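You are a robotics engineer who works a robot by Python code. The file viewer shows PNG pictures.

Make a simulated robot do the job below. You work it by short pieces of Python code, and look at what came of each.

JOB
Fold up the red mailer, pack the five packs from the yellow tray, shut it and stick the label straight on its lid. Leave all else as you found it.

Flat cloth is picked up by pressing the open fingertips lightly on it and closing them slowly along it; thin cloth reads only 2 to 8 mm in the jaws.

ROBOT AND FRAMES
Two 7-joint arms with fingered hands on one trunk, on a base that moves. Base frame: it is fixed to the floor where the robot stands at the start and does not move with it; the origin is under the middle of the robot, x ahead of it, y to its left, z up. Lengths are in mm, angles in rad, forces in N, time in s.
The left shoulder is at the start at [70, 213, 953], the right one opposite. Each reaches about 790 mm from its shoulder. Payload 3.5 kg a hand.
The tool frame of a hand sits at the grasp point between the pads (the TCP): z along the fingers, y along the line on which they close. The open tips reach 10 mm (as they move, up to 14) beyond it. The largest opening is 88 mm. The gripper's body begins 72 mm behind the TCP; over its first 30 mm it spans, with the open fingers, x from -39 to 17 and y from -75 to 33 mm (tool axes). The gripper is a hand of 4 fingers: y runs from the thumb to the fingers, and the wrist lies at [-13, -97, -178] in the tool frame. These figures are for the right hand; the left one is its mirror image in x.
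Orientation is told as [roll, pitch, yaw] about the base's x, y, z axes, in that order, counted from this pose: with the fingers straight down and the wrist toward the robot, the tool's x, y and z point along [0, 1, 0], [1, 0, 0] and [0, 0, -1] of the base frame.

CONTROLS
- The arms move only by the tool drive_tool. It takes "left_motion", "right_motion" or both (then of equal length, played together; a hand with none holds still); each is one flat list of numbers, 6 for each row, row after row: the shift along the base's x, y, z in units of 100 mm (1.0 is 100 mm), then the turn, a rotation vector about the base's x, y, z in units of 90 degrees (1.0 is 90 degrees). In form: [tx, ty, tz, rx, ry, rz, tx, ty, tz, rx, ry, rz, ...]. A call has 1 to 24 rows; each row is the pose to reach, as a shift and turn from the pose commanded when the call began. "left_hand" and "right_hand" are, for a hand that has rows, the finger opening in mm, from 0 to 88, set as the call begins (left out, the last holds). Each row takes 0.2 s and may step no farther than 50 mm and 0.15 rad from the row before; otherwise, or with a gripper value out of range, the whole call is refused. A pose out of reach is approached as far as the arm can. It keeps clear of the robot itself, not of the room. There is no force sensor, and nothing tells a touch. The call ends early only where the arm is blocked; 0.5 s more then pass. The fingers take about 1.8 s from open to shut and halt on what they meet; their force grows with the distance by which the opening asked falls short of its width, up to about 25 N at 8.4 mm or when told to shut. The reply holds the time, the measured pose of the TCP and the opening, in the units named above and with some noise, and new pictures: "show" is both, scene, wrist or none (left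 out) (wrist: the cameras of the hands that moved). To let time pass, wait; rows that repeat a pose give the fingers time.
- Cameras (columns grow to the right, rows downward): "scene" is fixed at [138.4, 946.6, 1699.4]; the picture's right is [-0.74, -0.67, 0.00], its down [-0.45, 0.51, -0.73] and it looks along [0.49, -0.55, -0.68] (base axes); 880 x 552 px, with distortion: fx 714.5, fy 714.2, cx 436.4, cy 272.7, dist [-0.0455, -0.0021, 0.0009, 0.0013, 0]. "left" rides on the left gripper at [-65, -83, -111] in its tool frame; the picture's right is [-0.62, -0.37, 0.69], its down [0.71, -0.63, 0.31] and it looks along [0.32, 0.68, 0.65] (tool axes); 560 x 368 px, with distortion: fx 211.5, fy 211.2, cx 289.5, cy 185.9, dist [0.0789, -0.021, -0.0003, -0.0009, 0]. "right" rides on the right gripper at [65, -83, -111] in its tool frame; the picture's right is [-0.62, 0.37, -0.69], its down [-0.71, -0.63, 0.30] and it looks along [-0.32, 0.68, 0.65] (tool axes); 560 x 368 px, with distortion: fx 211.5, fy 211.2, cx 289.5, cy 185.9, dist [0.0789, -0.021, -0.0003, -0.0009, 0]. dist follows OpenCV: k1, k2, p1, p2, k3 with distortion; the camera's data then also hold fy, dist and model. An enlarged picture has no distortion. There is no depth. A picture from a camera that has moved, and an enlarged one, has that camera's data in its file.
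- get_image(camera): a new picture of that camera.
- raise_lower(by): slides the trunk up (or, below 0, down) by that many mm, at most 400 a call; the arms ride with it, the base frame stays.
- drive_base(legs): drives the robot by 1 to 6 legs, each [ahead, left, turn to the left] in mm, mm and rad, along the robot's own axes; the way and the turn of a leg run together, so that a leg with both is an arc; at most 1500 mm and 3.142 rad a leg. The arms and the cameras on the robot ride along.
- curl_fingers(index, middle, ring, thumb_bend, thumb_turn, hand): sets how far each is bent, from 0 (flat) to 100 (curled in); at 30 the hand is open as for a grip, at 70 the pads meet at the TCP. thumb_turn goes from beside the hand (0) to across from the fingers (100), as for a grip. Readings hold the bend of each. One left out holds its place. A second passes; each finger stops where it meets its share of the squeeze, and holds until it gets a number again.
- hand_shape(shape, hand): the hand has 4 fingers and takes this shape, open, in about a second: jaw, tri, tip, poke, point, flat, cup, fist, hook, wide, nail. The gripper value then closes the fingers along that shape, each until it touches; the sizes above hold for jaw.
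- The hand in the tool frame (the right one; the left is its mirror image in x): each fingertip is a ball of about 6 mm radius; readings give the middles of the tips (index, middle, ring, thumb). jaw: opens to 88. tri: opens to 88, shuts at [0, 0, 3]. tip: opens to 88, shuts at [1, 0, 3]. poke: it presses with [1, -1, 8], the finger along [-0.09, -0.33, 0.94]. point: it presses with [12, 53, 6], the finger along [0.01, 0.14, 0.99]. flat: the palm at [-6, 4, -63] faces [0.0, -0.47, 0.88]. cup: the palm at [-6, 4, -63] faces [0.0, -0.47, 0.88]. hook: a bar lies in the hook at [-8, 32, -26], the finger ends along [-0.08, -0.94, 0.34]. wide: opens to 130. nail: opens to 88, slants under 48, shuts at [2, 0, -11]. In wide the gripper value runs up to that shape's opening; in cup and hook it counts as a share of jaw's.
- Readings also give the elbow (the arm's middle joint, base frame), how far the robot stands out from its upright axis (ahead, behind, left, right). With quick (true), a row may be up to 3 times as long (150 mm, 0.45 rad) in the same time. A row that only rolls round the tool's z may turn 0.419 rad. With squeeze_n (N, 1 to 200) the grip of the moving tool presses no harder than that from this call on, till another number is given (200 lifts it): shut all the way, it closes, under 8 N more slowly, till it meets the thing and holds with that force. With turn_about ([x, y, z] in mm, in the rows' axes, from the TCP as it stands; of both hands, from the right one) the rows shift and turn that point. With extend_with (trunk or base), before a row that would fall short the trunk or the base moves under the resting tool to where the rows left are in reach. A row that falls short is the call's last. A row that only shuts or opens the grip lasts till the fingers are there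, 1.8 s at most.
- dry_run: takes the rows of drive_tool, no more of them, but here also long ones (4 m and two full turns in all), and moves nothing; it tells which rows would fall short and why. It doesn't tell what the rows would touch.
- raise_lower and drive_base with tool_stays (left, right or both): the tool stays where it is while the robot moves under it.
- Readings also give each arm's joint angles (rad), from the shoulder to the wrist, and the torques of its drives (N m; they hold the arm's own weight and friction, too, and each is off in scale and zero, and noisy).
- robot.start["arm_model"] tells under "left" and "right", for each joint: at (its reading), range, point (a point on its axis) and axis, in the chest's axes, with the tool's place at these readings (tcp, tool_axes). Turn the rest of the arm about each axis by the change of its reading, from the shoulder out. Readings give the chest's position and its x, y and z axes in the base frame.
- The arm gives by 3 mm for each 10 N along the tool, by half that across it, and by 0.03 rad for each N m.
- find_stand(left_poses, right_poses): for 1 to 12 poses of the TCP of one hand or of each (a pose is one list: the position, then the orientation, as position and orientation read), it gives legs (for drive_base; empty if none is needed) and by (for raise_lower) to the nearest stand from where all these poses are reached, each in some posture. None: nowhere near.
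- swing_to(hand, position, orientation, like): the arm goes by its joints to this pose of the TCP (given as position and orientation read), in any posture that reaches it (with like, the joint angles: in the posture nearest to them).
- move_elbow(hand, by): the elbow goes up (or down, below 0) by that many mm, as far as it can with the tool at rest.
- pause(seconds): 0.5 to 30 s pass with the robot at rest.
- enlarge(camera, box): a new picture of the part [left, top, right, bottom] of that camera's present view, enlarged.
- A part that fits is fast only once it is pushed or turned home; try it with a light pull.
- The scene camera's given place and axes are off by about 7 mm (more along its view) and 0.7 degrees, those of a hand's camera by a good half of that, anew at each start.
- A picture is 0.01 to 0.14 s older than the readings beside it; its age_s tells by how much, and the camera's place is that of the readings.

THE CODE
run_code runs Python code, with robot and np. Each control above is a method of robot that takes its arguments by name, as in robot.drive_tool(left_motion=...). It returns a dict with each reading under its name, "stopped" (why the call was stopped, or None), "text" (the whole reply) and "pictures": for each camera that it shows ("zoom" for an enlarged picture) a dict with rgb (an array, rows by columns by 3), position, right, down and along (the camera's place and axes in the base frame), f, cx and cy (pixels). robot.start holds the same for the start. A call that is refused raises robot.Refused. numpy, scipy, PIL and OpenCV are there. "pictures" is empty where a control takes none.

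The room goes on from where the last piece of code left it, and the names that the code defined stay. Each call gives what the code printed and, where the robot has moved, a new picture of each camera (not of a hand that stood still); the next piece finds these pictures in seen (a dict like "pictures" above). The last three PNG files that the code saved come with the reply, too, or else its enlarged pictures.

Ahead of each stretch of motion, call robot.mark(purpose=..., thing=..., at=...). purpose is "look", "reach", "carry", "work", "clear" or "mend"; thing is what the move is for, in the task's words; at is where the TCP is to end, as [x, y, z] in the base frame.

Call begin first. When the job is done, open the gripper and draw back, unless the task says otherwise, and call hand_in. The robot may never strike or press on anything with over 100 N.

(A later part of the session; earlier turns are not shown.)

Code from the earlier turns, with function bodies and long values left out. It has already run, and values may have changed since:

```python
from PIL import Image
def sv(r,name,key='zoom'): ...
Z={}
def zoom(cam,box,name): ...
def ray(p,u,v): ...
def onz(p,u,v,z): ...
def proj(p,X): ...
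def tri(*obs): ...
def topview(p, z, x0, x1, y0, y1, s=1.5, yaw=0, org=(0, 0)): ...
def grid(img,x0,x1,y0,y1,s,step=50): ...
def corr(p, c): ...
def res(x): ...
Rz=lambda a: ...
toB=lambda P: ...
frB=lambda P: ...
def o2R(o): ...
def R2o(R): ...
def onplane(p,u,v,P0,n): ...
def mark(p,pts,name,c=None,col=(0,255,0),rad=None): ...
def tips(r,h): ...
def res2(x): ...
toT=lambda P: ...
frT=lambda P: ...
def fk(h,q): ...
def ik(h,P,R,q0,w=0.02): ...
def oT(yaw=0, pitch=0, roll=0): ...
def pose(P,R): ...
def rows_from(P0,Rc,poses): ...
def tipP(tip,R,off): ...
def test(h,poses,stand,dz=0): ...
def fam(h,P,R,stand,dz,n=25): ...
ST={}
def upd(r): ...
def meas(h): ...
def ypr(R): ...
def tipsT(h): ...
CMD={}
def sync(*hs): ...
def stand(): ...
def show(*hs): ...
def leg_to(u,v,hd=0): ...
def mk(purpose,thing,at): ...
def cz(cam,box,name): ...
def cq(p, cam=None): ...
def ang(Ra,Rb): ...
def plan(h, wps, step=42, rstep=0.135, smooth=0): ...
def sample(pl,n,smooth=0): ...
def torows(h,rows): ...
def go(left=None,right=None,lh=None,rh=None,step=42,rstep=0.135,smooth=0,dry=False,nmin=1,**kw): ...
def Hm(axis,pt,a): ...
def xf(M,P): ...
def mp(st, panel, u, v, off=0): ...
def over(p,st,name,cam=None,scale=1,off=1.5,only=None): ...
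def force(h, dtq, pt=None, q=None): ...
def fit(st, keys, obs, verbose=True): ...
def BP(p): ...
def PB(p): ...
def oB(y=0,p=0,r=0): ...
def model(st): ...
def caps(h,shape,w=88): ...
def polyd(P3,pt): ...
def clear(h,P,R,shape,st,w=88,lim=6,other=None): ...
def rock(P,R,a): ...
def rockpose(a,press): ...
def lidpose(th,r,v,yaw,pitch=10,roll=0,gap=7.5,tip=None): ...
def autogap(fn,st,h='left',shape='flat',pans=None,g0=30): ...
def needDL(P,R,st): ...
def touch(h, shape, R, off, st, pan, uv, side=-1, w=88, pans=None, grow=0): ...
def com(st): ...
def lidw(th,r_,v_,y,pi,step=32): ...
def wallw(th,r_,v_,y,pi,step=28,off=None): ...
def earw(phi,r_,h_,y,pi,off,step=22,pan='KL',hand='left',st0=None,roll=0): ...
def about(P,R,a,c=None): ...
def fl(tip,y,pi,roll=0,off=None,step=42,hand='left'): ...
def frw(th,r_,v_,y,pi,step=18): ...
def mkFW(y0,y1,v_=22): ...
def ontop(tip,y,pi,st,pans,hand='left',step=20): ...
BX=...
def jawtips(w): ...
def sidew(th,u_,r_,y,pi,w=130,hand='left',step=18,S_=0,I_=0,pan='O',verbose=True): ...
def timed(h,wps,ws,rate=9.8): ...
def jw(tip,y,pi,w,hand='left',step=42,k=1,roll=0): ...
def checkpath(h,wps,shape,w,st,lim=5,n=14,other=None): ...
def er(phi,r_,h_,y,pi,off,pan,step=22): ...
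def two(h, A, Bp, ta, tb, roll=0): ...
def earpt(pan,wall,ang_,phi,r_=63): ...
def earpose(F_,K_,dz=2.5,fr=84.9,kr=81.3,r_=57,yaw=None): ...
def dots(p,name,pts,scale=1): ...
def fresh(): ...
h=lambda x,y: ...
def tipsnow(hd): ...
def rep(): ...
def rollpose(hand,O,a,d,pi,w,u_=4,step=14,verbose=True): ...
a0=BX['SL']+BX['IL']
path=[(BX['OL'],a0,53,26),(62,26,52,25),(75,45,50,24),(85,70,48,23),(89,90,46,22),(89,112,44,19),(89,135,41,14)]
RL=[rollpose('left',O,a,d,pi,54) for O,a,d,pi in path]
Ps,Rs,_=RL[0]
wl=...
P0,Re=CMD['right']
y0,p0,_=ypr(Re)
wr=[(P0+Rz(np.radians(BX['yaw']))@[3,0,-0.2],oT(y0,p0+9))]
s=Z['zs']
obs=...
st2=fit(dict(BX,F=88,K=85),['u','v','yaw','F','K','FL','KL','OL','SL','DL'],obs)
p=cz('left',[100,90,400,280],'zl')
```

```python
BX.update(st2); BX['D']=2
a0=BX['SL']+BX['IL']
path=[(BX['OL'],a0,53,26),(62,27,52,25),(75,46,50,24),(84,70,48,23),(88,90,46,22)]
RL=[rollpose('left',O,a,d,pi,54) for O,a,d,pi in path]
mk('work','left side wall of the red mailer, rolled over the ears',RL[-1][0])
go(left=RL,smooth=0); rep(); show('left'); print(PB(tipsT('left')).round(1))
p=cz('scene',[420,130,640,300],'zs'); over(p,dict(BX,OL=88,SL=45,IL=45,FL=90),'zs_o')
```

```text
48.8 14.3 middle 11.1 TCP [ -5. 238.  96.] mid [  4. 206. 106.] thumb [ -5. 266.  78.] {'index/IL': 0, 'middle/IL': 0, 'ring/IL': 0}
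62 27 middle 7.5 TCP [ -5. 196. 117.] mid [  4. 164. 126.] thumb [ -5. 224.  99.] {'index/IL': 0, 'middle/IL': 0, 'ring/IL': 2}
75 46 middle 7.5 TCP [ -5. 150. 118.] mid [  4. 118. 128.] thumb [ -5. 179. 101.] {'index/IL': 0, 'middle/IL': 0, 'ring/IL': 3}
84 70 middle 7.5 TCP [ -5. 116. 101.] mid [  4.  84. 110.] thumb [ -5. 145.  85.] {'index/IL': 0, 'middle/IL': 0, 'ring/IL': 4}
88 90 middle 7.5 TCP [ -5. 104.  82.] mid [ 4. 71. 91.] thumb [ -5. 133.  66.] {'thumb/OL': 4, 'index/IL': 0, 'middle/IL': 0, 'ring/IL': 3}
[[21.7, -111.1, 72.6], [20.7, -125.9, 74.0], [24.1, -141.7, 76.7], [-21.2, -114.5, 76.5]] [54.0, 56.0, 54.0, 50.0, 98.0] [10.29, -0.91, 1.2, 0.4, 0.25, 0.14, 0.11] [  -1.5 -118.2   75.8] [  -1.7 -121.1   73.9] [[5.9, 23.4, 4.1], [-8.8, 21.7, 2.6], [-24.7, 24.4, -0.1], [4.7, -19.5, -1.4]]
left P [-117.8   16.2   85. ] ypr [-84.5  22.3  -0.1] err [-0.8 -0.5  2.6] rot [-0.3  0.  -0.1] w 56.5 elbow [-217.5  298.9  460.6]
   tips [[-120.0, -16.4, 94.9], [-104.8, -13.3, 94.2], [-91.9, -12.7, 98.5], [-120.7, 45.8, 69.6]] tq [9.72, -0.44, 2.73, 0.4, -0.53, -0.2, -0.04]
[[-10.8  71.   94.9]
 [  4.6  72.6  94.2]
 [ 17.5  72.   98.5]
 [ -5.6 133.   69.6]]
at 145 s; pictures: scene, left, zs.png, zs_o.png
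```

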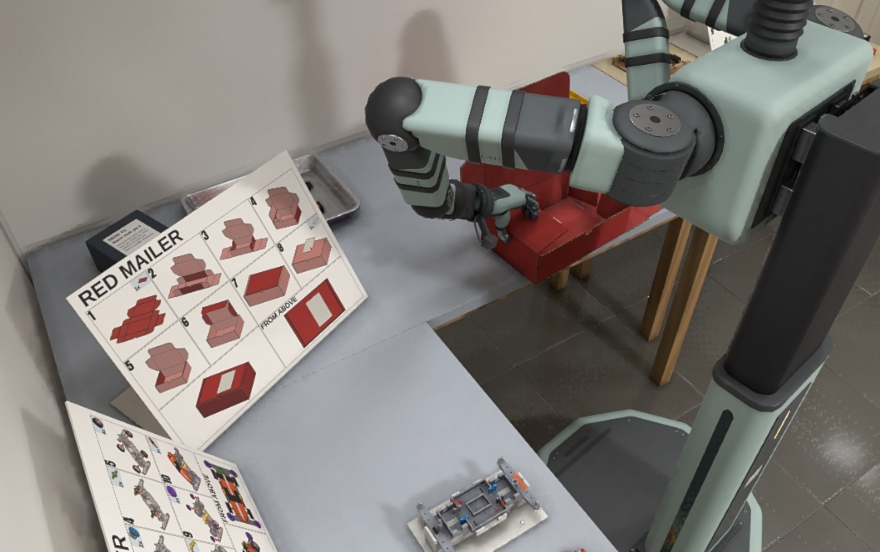

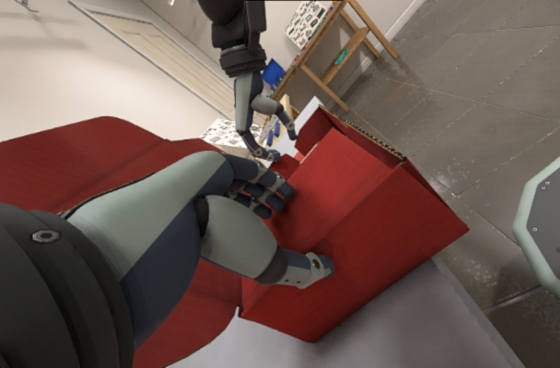

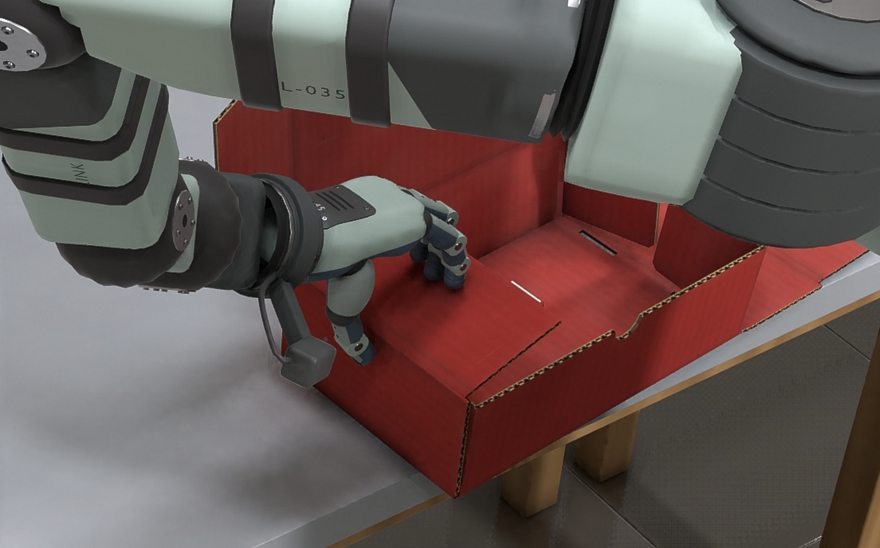

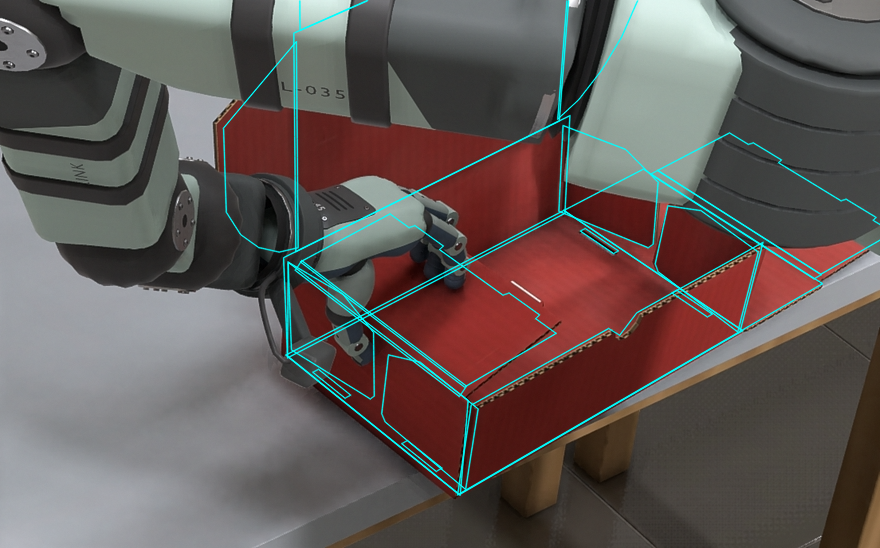

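```python
def rollp(hand,O,a,d,pi,w,u_=4,step=12):
    n='L' if hand=='left' else 'R'; sg=1 if hand=='left' else -1
    R=oB(-90*sg,pi); st=dict(BX); st['O'+n]=O; st['S'+n]=a/2; st['I'+n]=a/2
    P=tipP(mp(st,'I'+n,u_,sg*(200.5+d),-7.5),R,jawtips(w)[1]*[sg,1,1])
    print(O,a,'TCP',PB(P).round(0),'mid',PB(P+R@(jawtips(w)[1]*[sg,1,1])).round(0),'thumb',PB(P+R@jawtips(w)[3]).round(0))
    return (P,R,step)
RL=[rollp('left',89,112,44,19,54),rollp('left',89,128,43,16,54),rollp('left',89,142,42,12,54)]
go(left=RL); show('left'); print(PB(tipsT('left')).round(1))
p=cz('scene',[420,130,640,300],'zs'); over(p,dict(BX,OL=88,SL=70,IL=70,FL=90),'zs_o')
```

```text
89 112 TCP [ -5. 104.  65.] mid [ 4. 71. 72.] thumb [ -5. 134.  51.]
89 128 TCP [ -5. 108.  55.] mid [ 4. 76. 60.] thumb [ -5. 139.  42.]
89 142 TCP [ -5. 115.  48.] mid [ 4. 82. 51.] thumb [ -5. 146.  38.]
left P [-118.8   27.    50.1] ypr [-84.5  12.4   0.2] err [-0.7 -1.   1.7] rot [-0.4 -0.2  0. ] w 56.8 elbow [-198.5  281.3  457.8]
   tips [[-120.8, -6.9, 54.3], [-105.9, -5.8, 54.8], [-92.7, -3.7, 58.1], [-121.9, 58.8, 40.1]] tq [10.22, 0.46, 1.47, -0.79, -0.12, 0.35, -0.05]
[[-10.7  80.5  54.3]
 [  4.2  80.2  54.8]
 [ 17.5  81.   58.1]
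 [ -5.6 146.   40.1]]
at 146 s; pictures: scene, left, zs.png, zs_o.png
```

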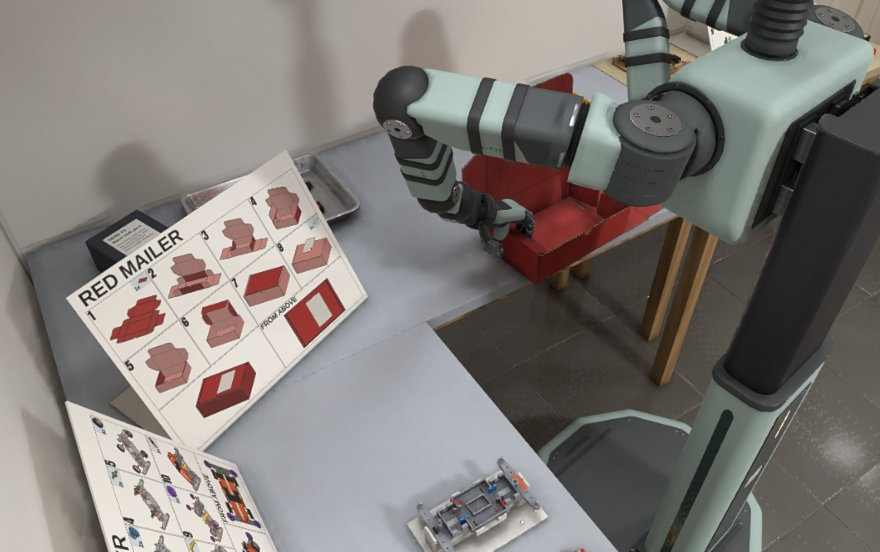

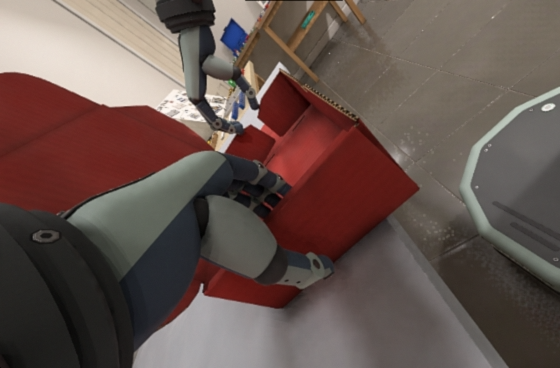

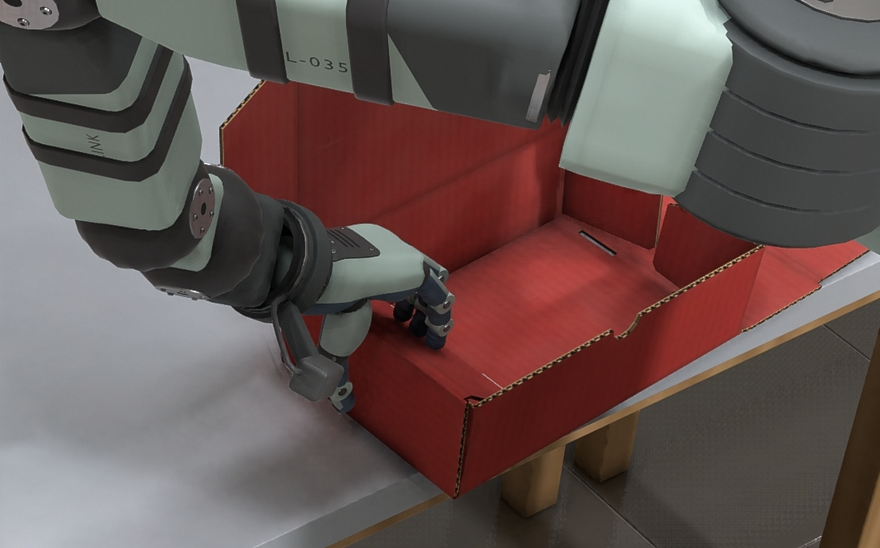

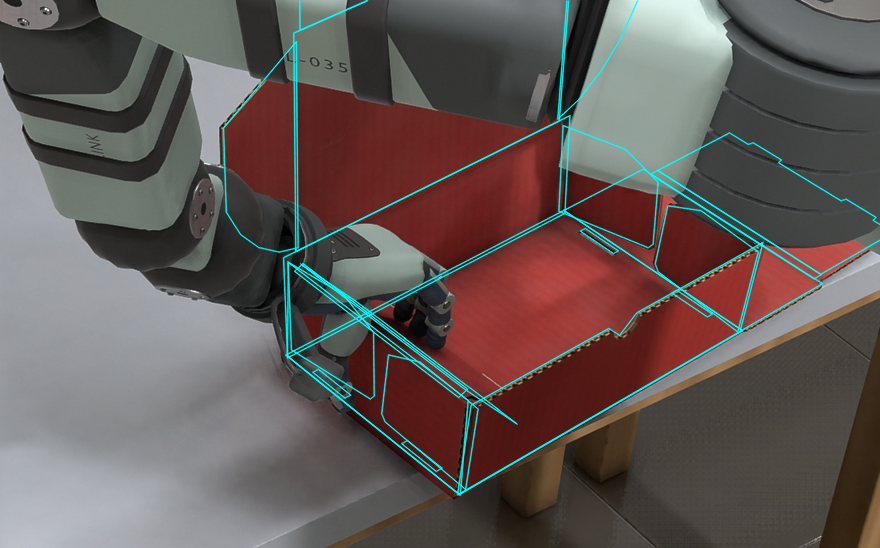

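```python
go(left=[(BP([-5,116.5,43]),oB(-90,5),1.2)],lh=0,squeeze_n=200); show('left'); print(PB(tipsT('left')).round(1)); print(PB(tipsnow('left')).round(1))
p=cz('scene',[460,170,620,300],'zs'); over(p,dict(BX,OL=90,SL=90,IL=90,FL=90),'zs_o')
r=robot.get_image(camera='right'); Image.fromarray(r['pictures']['right']['rgb']).save('r.png')
```

```text
left P [-118.8   29.2   45.6] ypr [-84.4   5.2  -0.1] err [-0.3 -0.3  2.6] rot [-0.2  0.   0.1] w 46.1 elbow [-186.7  263.   471.5]
   tips [[-120.8, -4.9, 45.5], [-106.6, -4.4, 46.0], [-92.9, -0.5, 48.9], [-121.2, 51.9, 40.6]] tq [9.64, -0.73, 1.34, -0.17, 0.07, 0.04, 0.03]
[[-10.5  82.5  45.5]
 [  3.7  81.6  46. ]
 [ 17.7  84.2  48.9]
 [ -5.5 139.1  40.6]]
[[-10.7  82.7  43.7]
 [  3.9  81.5  43.7]
 [ 17.4  85.3  45.7]
 [ -5.7 138.8  38.7]]
at 149 s; pictures: scene, left, zs.png, zs_o.png, r.png
```

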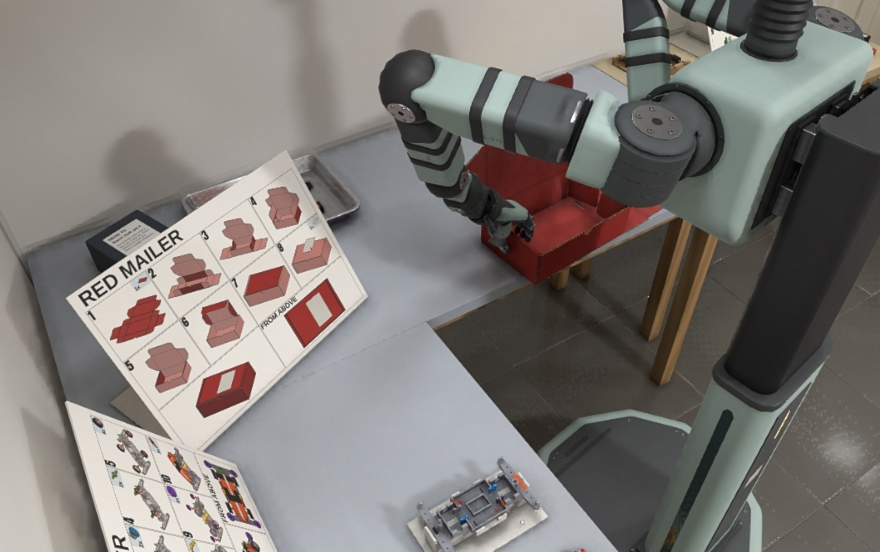

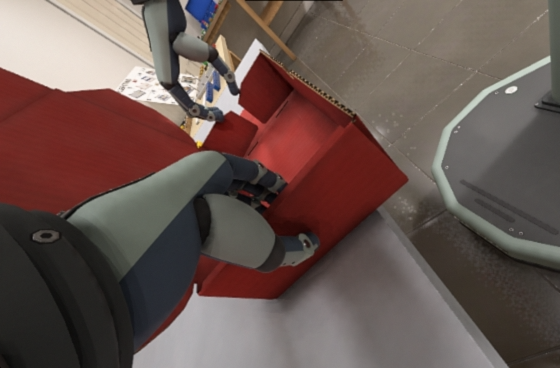

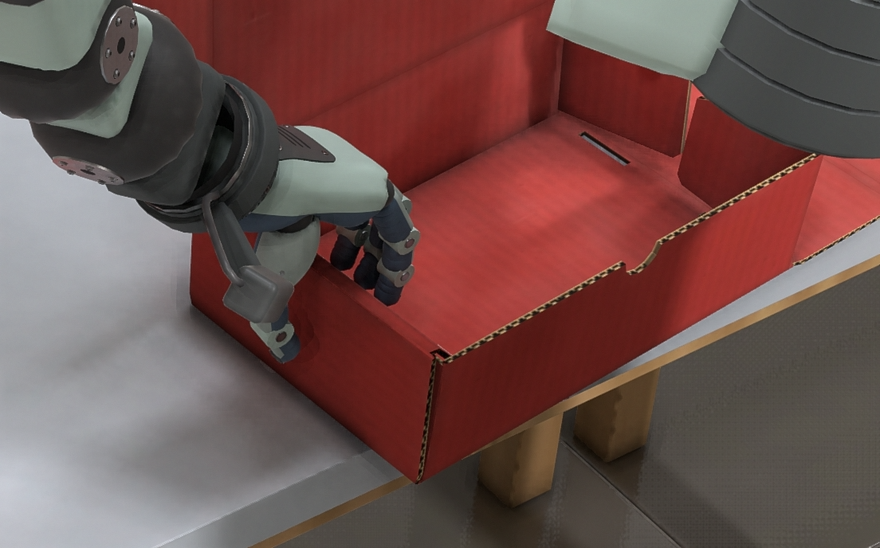

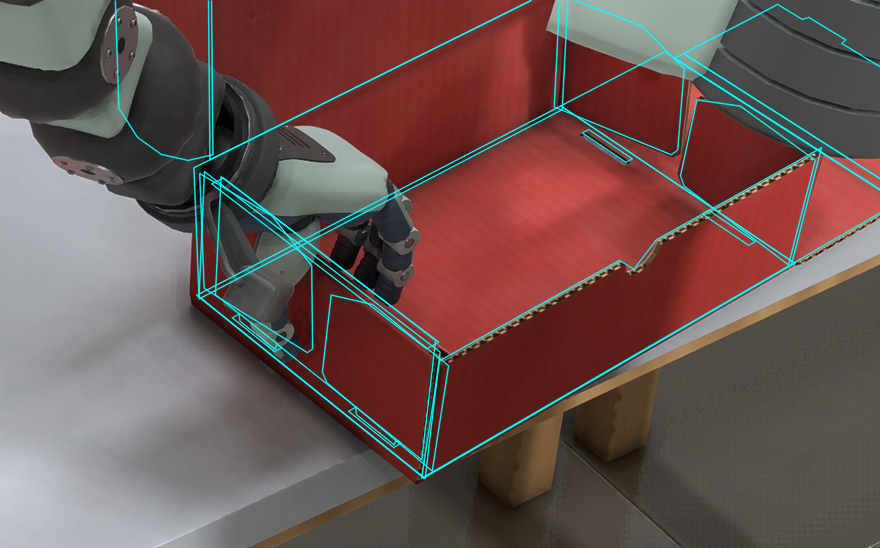

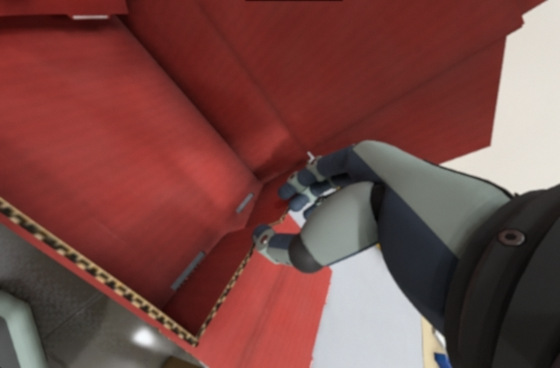

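```python
print(ST['left_bend'],ST['left_fingertips'])
p=cz('left',[170,110,430,310],'zl'); over(p,dict(BX,OL=90,SL=72,IL=72,FL=90),'zl_o',scale=2,off=-1.5,only=('OL','SL','IL','F','base'))
dots(p,'zl_o',[(t,(255,255,0),6) for t in tipsT('left')],2)
p=cz('scene',[485,195,555,262],'zs')
```

```text
[45.0, 44.0, 46.0, 51.0, 100.0] [[-5.3, 33.6, 3.1], [8.9, 34.5, 2.7], [22.9, 32.2, -0.4], [-0.2, -23.2, 2.9]]
at 149 s; pictures: zl.png, zl_o.png, zs.png
```

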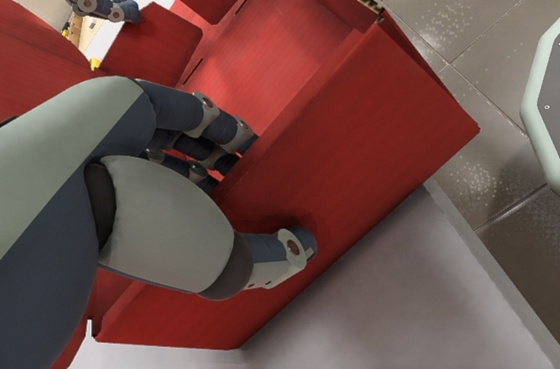

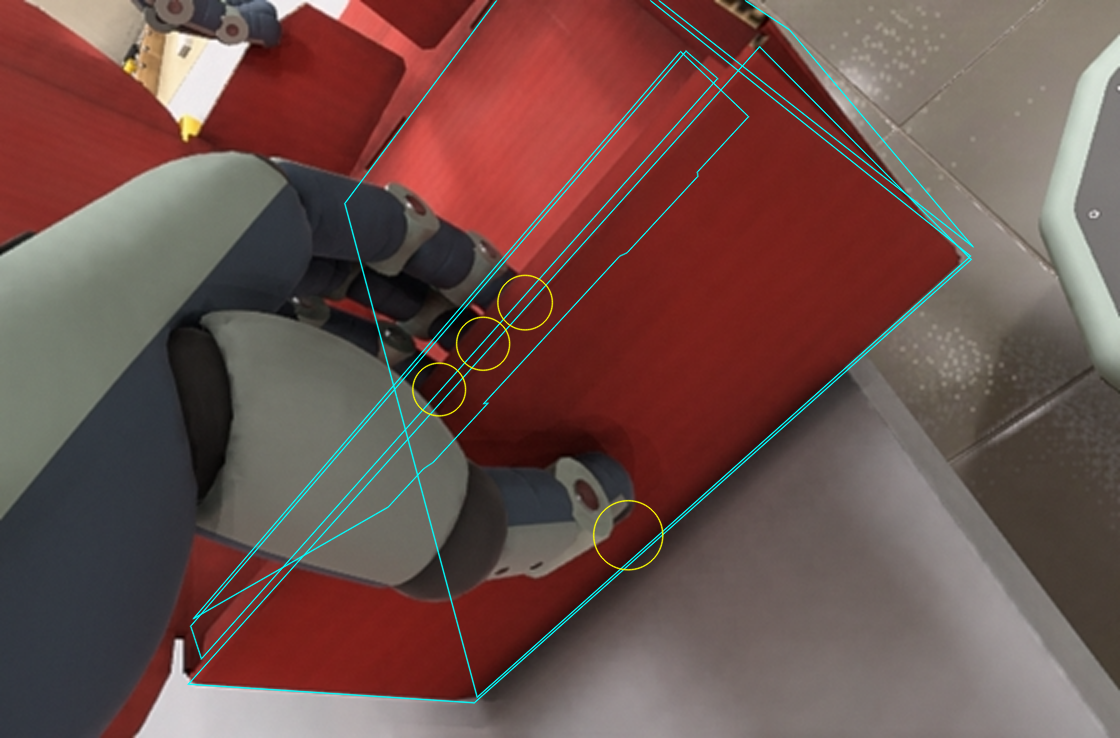

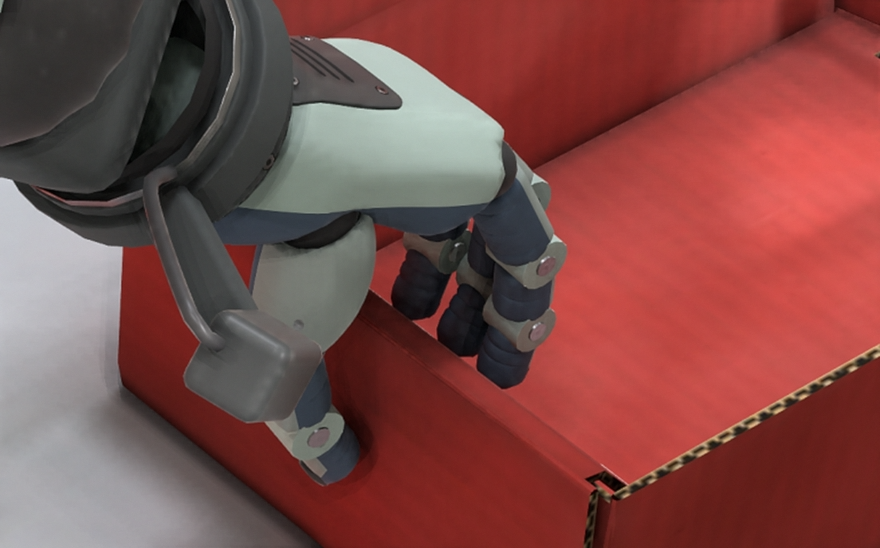

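```python
print(PB(tipsnow('left')).round(1))
r=upd(robot.pause(seconds=1.5)); show('left'); print(PB(tipsT('left')).round(1),ST['left_bend'],ST['left_fingertips'])
p=cz('scene',[460,170,620,300],'zs')
r=robot.get_image(camera='right'); Image.fromarray(r['pictures']['right']['rgb']).save('r.png')
```

```text
[[-10.7  82.7  43.7]
 [  3.9  81.5  43.7]
 [ 17.4  85.3  45.7]
 [ -6.  130.5  38.7]]
left P [-120.    32.4   43.9] ypr [-84.4   4.9  -0.2] err [-1.4  2.9  0.9] rot [0.1 0.2 0.1] w 32.6 elbow [-186.5  263.8  472.1]
   tips [[-122.8, 2.9, 42.4], [-108.9, 2.8, 43.2], [-93.4, 6.0, 46.2], [-122.4, 41.9, 42.8]] tq [10.94, -0.83, 4.02, 0.13, -0.96, -0.43, 0.03]
[[-11.7  90.5  42.4]
 [  2.1  89.   43.2]
 [ 17.8  90.7  46.2]
 [ -7.7 129.2  42.8]] [49.0, 49.0, 50.0, 65.0, 100.0] [[-5.6, 28.8, 4.0], [8.2, 30.3, 3.3], [23.9, 28.9, 0.1], [-1.5, -9.8, 0.3]]
at 151 s; pictures: scene, left, zs.png, r.png
```

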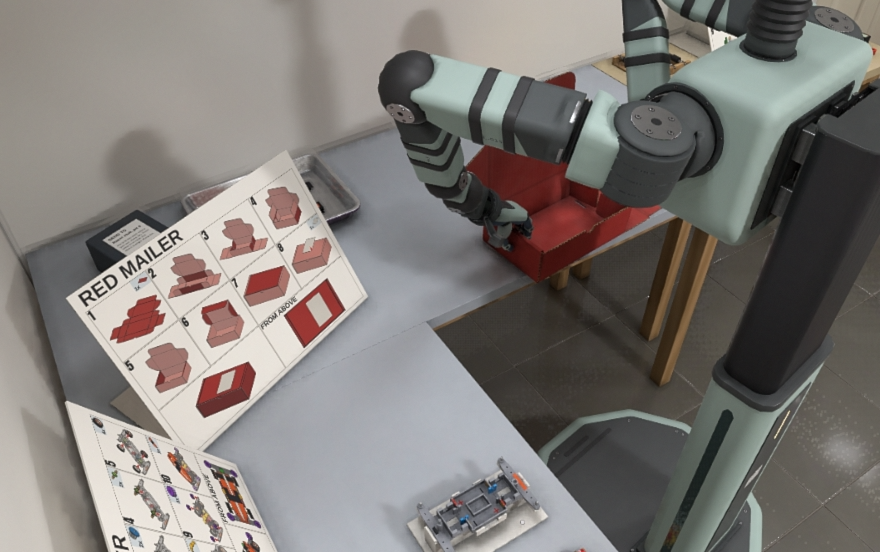

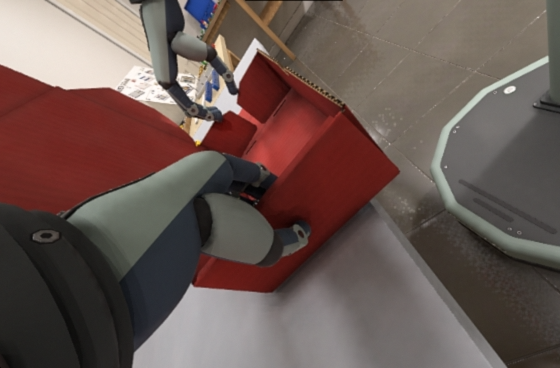

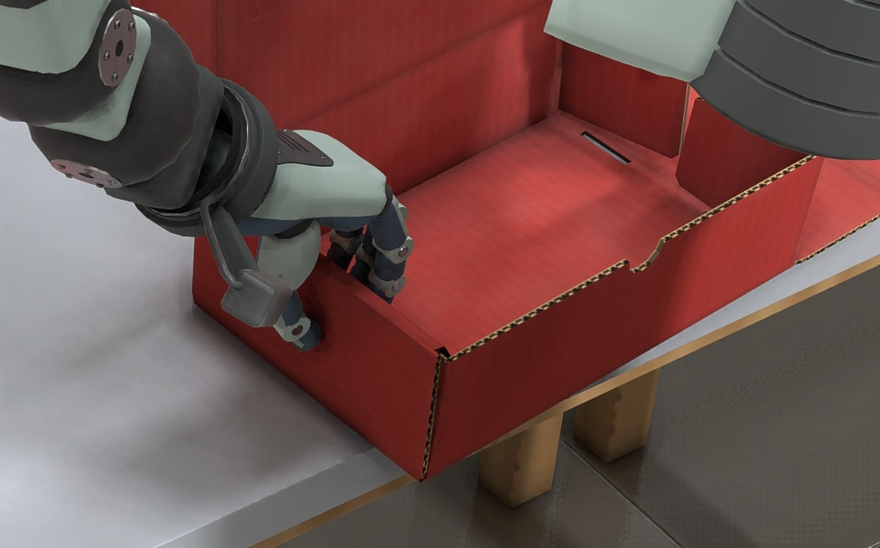

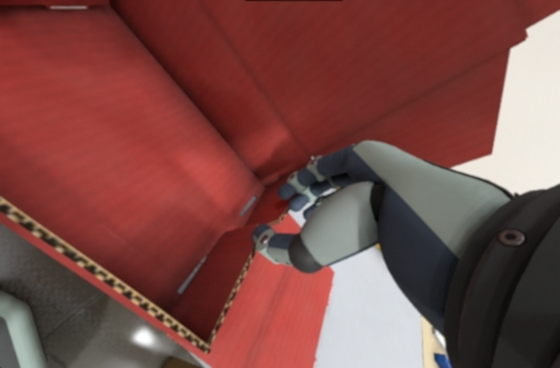

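```python
print(PB(tipsnow('left')).round(1))
go(left=[(BP([-5,119,42]),oB(-90,4))],nmin=6); show('left'); print(PB(tipsT('left')).round(1),ST['left_bend'],ST['left_fingertips'])
p=cz('scene',[460,170,620,300],'zs')
p=cz('right',[0,0,200,130],'zr')
```

```text
[[-10.3  90.9  42.7]
 [  3.3  89.6  42.7]
 [ 17.2  91.4  45.7]
 [ -6.2 121.3  42.7]]
left P [-119.    31.5   42.4] ypr [-84.7   4.2   0.1] err [-0.2 -0.5  0.4] rot [-0.2 -0.1 -0.2] w 22.4 elbow [-186.2  262.6  473.5]
   tips [[-122.0, 6.1, 40.8], [-108.6, 7.6, 42.1], [-93.8, 10.1, 43.8], [-118.3, 34.7, 41.4]] tq [10.32, 0.24, 2.26, -0.82, -0.45, -0.16, -0.03]
[[-10.7  93.6  40.8]
 [  2.8  93.8  42.1]
 [ 17.8  94.8  43.8]
 [ -4.2 121.7  41.4]] [54.0, 54.0, 54.0, 72.0, 100.0] [[-5.4, 24.8, 3.4], [8.1, 24.7, 2.1], [23.1, 23.7, 0.4], [1.0, -3.2, 0.8]]
at 153 s; pictures: scene, left, zs.png, zr.png
```

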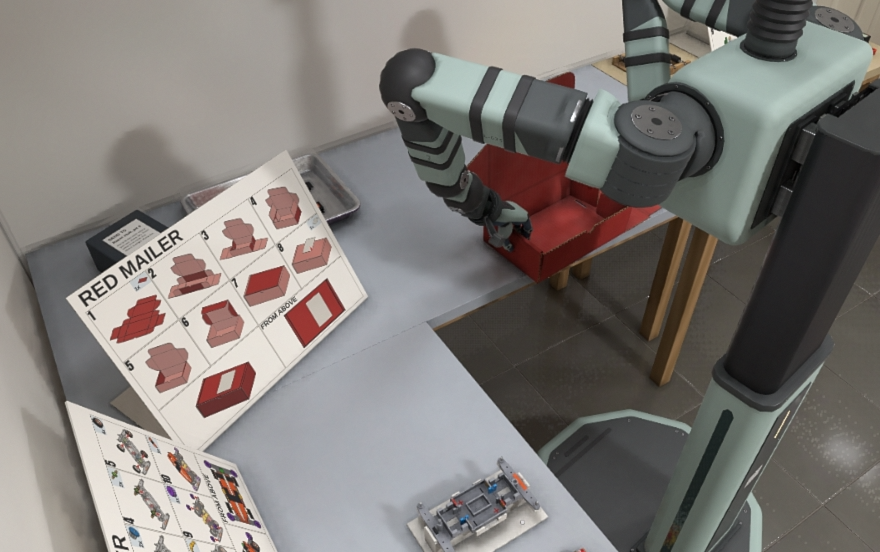

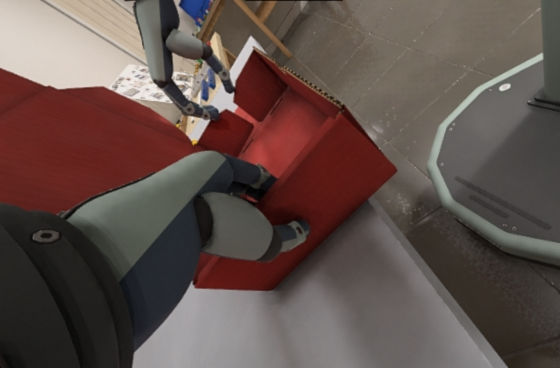

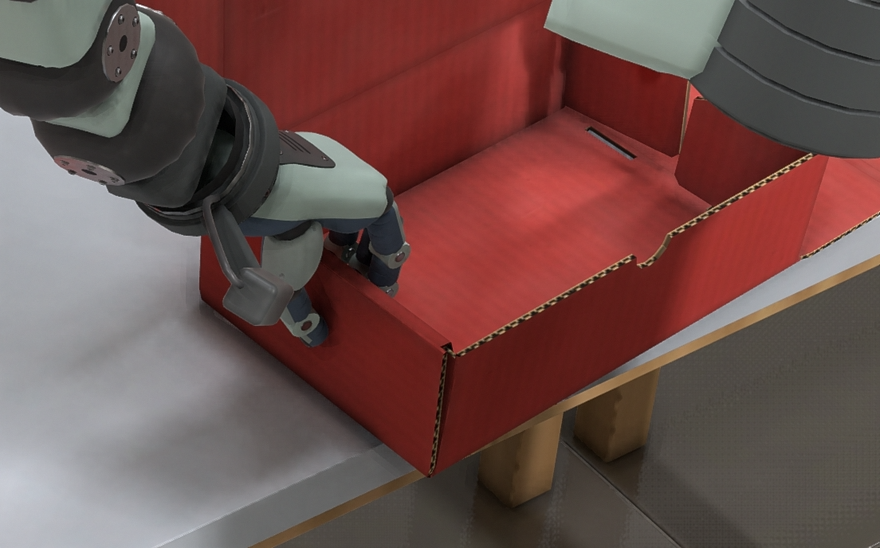

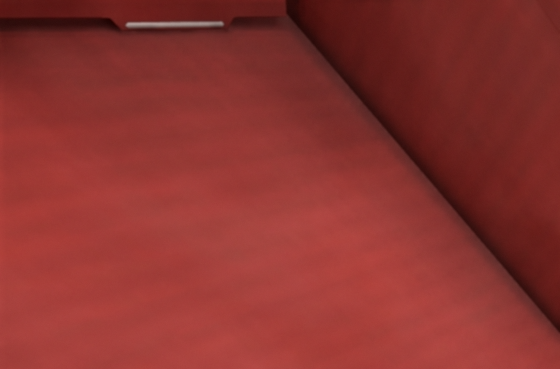

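```python
print(PB(tipsnow('left')).round(1))
s=Z['zs']; zr=Z['zr']
obs=[(s,'F',(-149.3,119,0),(455,352)),(s,'F',(-138,0,0),(650,262)),(s,'base',(40.5,-114.3),(611,143)),(s,'base',(-78,119.3,0),(431,475)),(s,'base',(78,-119.3),(566,106)),(s,'base',(-78,-119.3,-1.5),(802,256)),(s,'base',(78,119.3,-1.5),(202,299))]
st2=fit(dict(BX,OL=90,SL=80,IL=80,FL=90,KL=90),['u','v','yaw','F'],obs)
st3=fit(st2,['SL','IL'],[(zr,'IL',(28,275,0),(126,25)),(zr,'IL',(53,275,0),(223,24)),(zr,'IL',(71,271,-1.5),(286,13))])
p=cz('right',[0,0,200,130],'zr'); over(p,st3,'zr_o',scale=2,off=0)
```

```text
[[-10.1  95.   40.7]
 [  4.   95.8  41.7]
 [ 17.4  95.5  43.7]
 [ -5.4 122.5  40.7]]
{'u': -101.6, 'v': -91.5, 'yaw': 6.1, 'F': 88.3, 'K': 84.2, 'D': 2, 'DL': 12.0, 'roll': 0, 'KL': 90, 'T': 0.0, 'tilt': 0, 'FL': 90, 'OL': 90, 'SL': 80, 'IL': 80, 'FR': 88, 'KR': 81.3} 
res mm [[-0.5, 2.1], [-2.1, 1.0], [0.6, -1.5], [1.9, 0.0], [-0.5, -2.8], [-0.9, 2.3], [1.5, -1.1]]
{'u': -101.6, 'v': -91.5, 'yaw': 6.1, 'F': 88.3, 'K': 84.2, 'D': 2, 'DL': 12.0, 'roll': 0, 'KL': 90, 'T': 0.0, 'tilt': 0, 'FL': 90, 'OL': 90, 'SL': 90.8, 'IL': 74.2, 'FR': 88, 'KR': 81.3} 
res mm [[-1.0, 0.1], [0.2, 0.1], [0.8, -0.0]]
at 153 s; pictures: scene, zr.png, zr_o.png
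```

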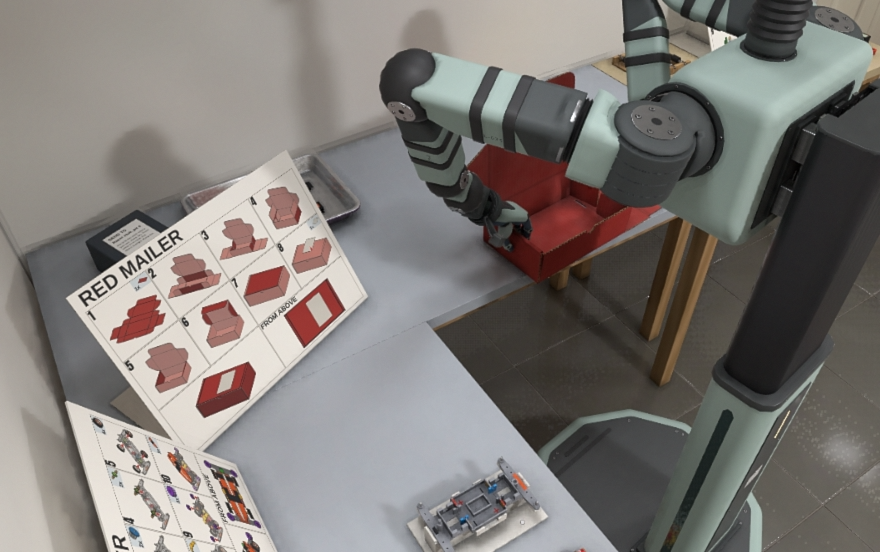

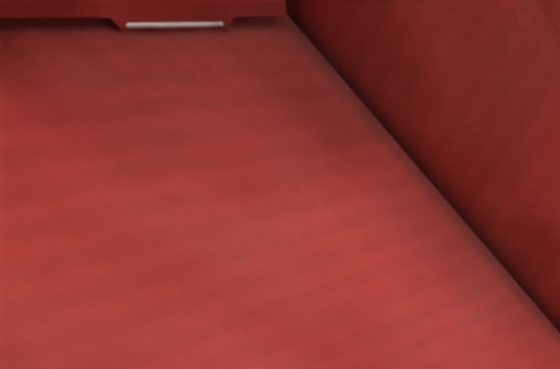

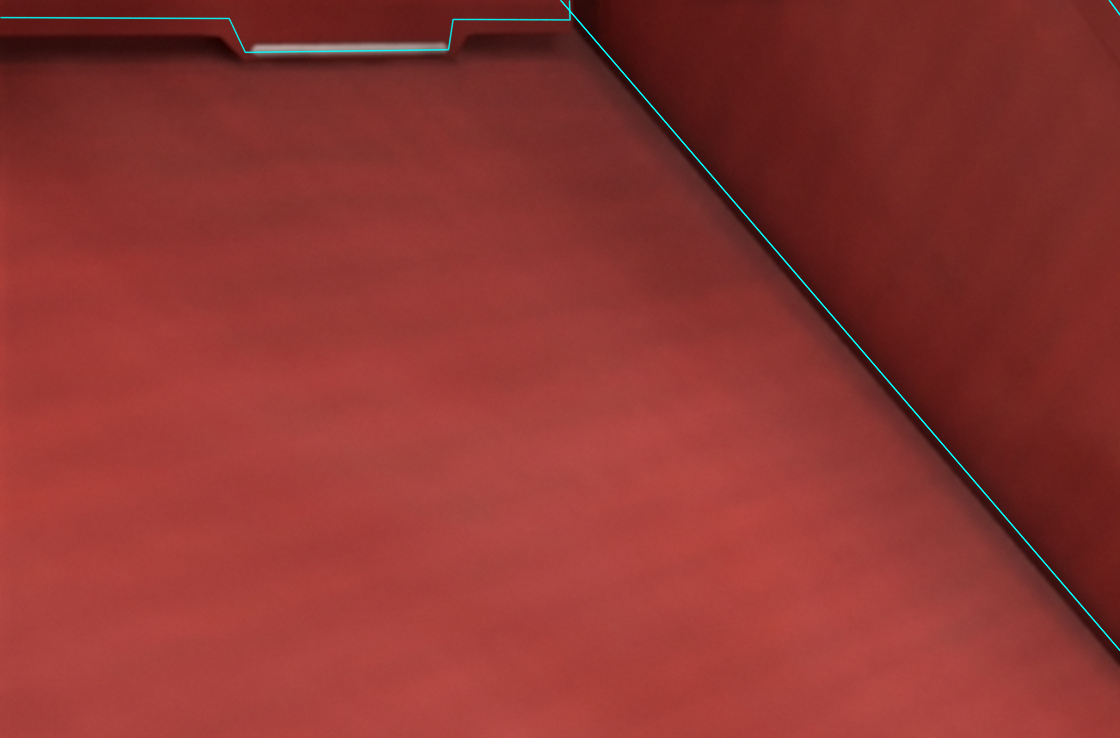

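```python
BX.update({k:st3[k] for k in ('u','v','yaw','F','OL','FL','KL','SL','IL')})
r=upd(robot.pause(seconds=2)); show('left'); print(PB(tipsT('left')).round(1),ST['left_bend'],ST['left_fingertips'])
p=cz('right',[0,0,200,130],'zr'); over(p,dict(BX,SL=90,IL=90),'zr_o',scale=2,off=0)
```

```text
left P [-119.    31.8   42.3] ypr [-84.7   4.1   0.1] err [-0.2 -0.1  0.3] rot [-0.1 -0.1 -0.2] w 21.7 elbow [-186.2  262.6  473.5]
   tips [[-122.1, 6.5, 40.7], [-108.6, 7.9, 42.0], [-93.8, 10.4, 43.6], [-118.3, 35.0, 41.3]] tq [10.77, -0.06, 2.15, -0.57, -0.35, -0.04, 0.05]
[[ -9.9  99.6  40.7]
 [  3.6  99.6  42. ]
 [ 18.6 100.5  43.6]
 [ -3.1 127.6  41.3]] [54.0, 54.0, 54.0, 71.0, 100.0] [[-5.4, 24.8, 3.4], [8.1, 24.7, 2.1], [23.1, 23.7, 0.4], [1.0, -3.2, 0.8]]
at 155 s; pictures: scene, zr.png, zr_o.png
```

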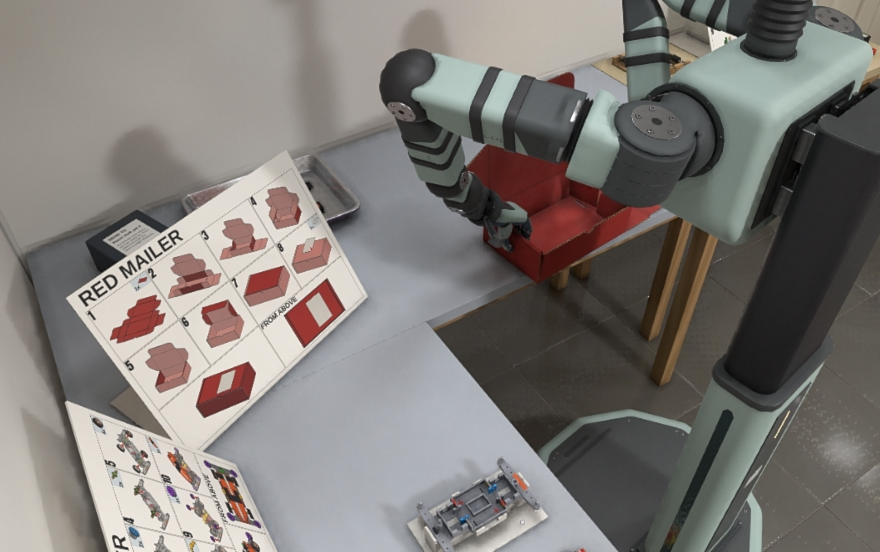

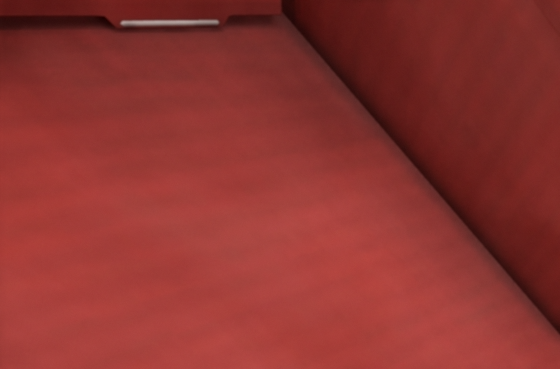

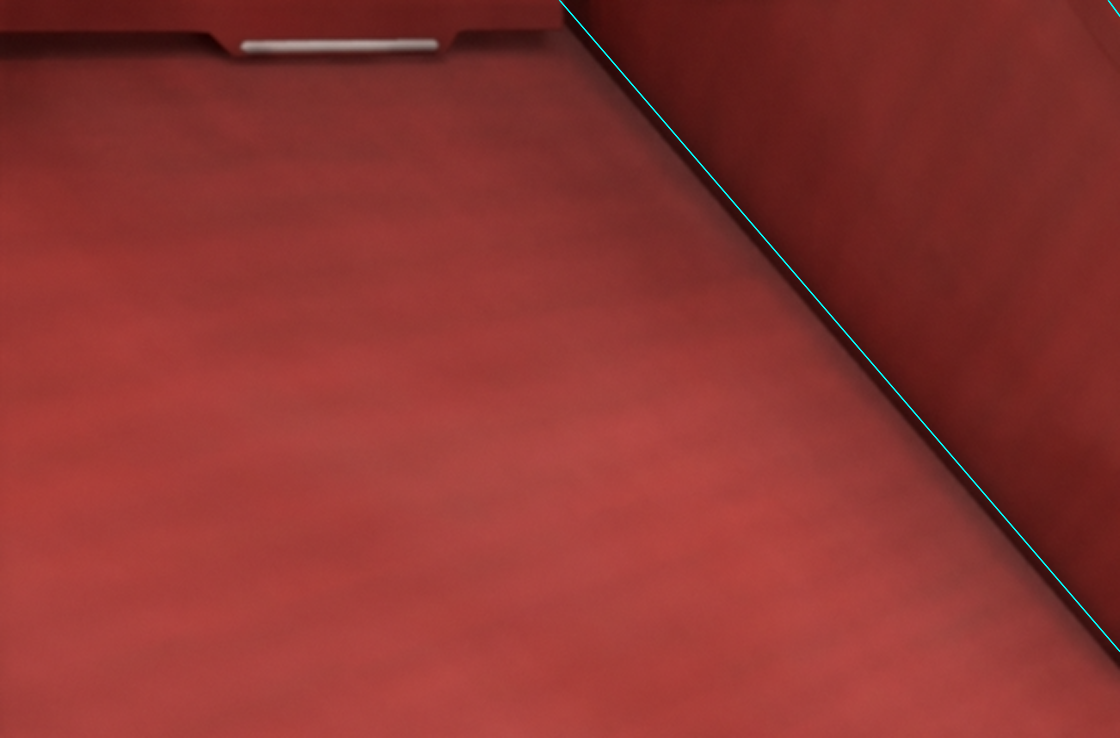

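```python
def pivot(hd,off,dpitch,shift=(0,0,0),step=1.5):
    P0,Re=CMD[hd]; y0,p0,r0=ypr(Re); Rn=oT(y0,p0+dpitch,r0); off=np.array(off,float)
    return (P0+Re@off-Rn@off+np.array(shift,float),Rn,step)
go(left=[pivot('left',[0,11,2],11)],nmin=6); show('left'); print(PB(tipsT('left')).round(1),ST['left_bend'],ST['left_fingertips'])
p=cz('right',[0,0,200,130],'zr')
p=cz('scene',[460,170,620,300],'zs')
```

```text
left P [-120.5   33.    40.3] ypr [-84.3  14.9  -0.2] err [-1.7  1.   0.4] rot [0.1 0.2 0.2] w 13.1 elbow [-203.2  285.5  444.3]
   tips [[-123.5, 15.0, 41.5], [-110.4, 15.9, 42.9], [-95.6, 16.7, 44.4], [-121.0, 32.3, 39.9]] tq [10.63, -0.87, 3.68, 0.23, -0.92, -0.5, 0.06]
[[-10.5 108.2  41.5]
 [  2.6 107.8  42.9]
 [ 17.4 106.9  44.4]
 [ -6.2 125.2  39.9]] [60.0, 60.0, 59.0, 73.0, 100.0] [[-4.8, 17.4, 3.4], [8.3, 18.1, 2.1], [23.1, 19.2, 0.8], [-0.6, 0.5, 0.6]]
at 157 s; pictures: scene, left, zr.png, zs.png
```

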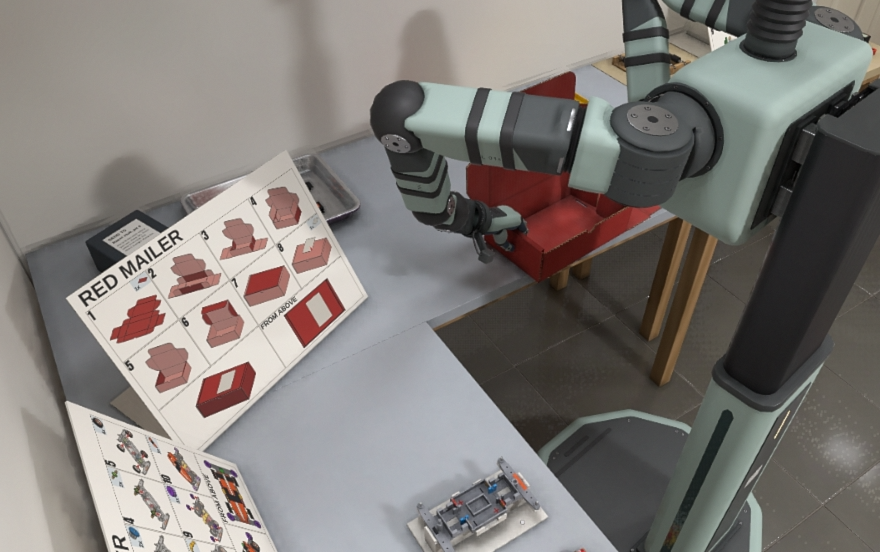

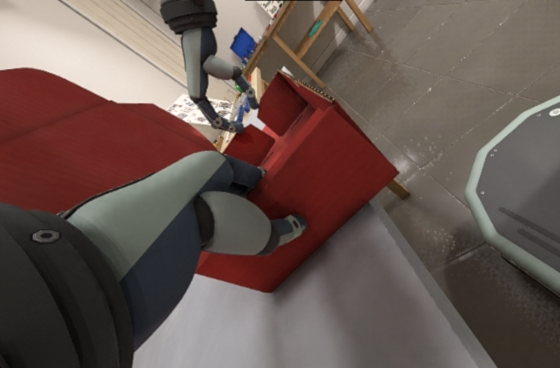

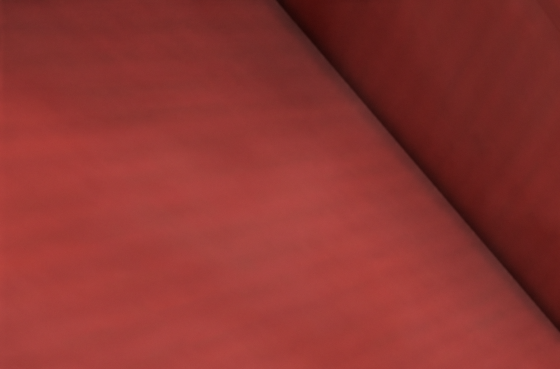

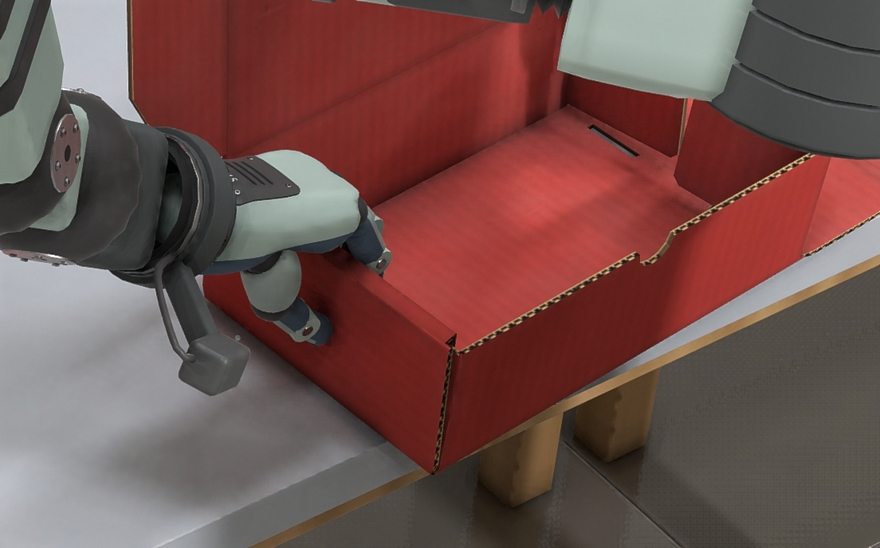

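```python
p=cz('left',[275,70,375,140],'zl1')
go(left=[pivot('left',[0,9,2],-11,(0,0,-5))],nmin=5); show('left'); print(PB(tipsT('left')).round(1),ST['left_bend'],ST['left_fingertips'])
p=cz('left',[290,70,390,140],'zl2')
p=cz('scene',[505,225,575,290],'zs')
```

```text
left P [-119.7   32.5   40.5] ypr [-84.7   4.6   0.4] err [-0.9  0.6  3.9] rot [-0.5 -0.5 -0.2] w 11.8 elbow [-185.   263.3  473.5]
   tips [[-122.2, 15.0, 39.9], [-107.9, 15.0, 41.3], [-96.0, 16.8, 41.5], [-120.3, 31.9, 39.9]] tq [8.96, -0.75, 1.63, -0.98, -0.03, 0.41, 0.01]
[[ -9.2 108.1  39.9]
 [  5.1 106.5  41.3]
 [ 17.1 107.1  41.5]
 [ -5.4 124.7  39.9]] [61.0, 60.0, 60.0, 71.0, 100.0] [[-4.1, 17.1, 1.9], [10.2, 18.6, 0.8], [22.2, 17.9, 0.6], [-0.6, 0.5, 0.6]]
at 158 s; pictures: scene, left, zl1.png, zl2.png, zs.png
```

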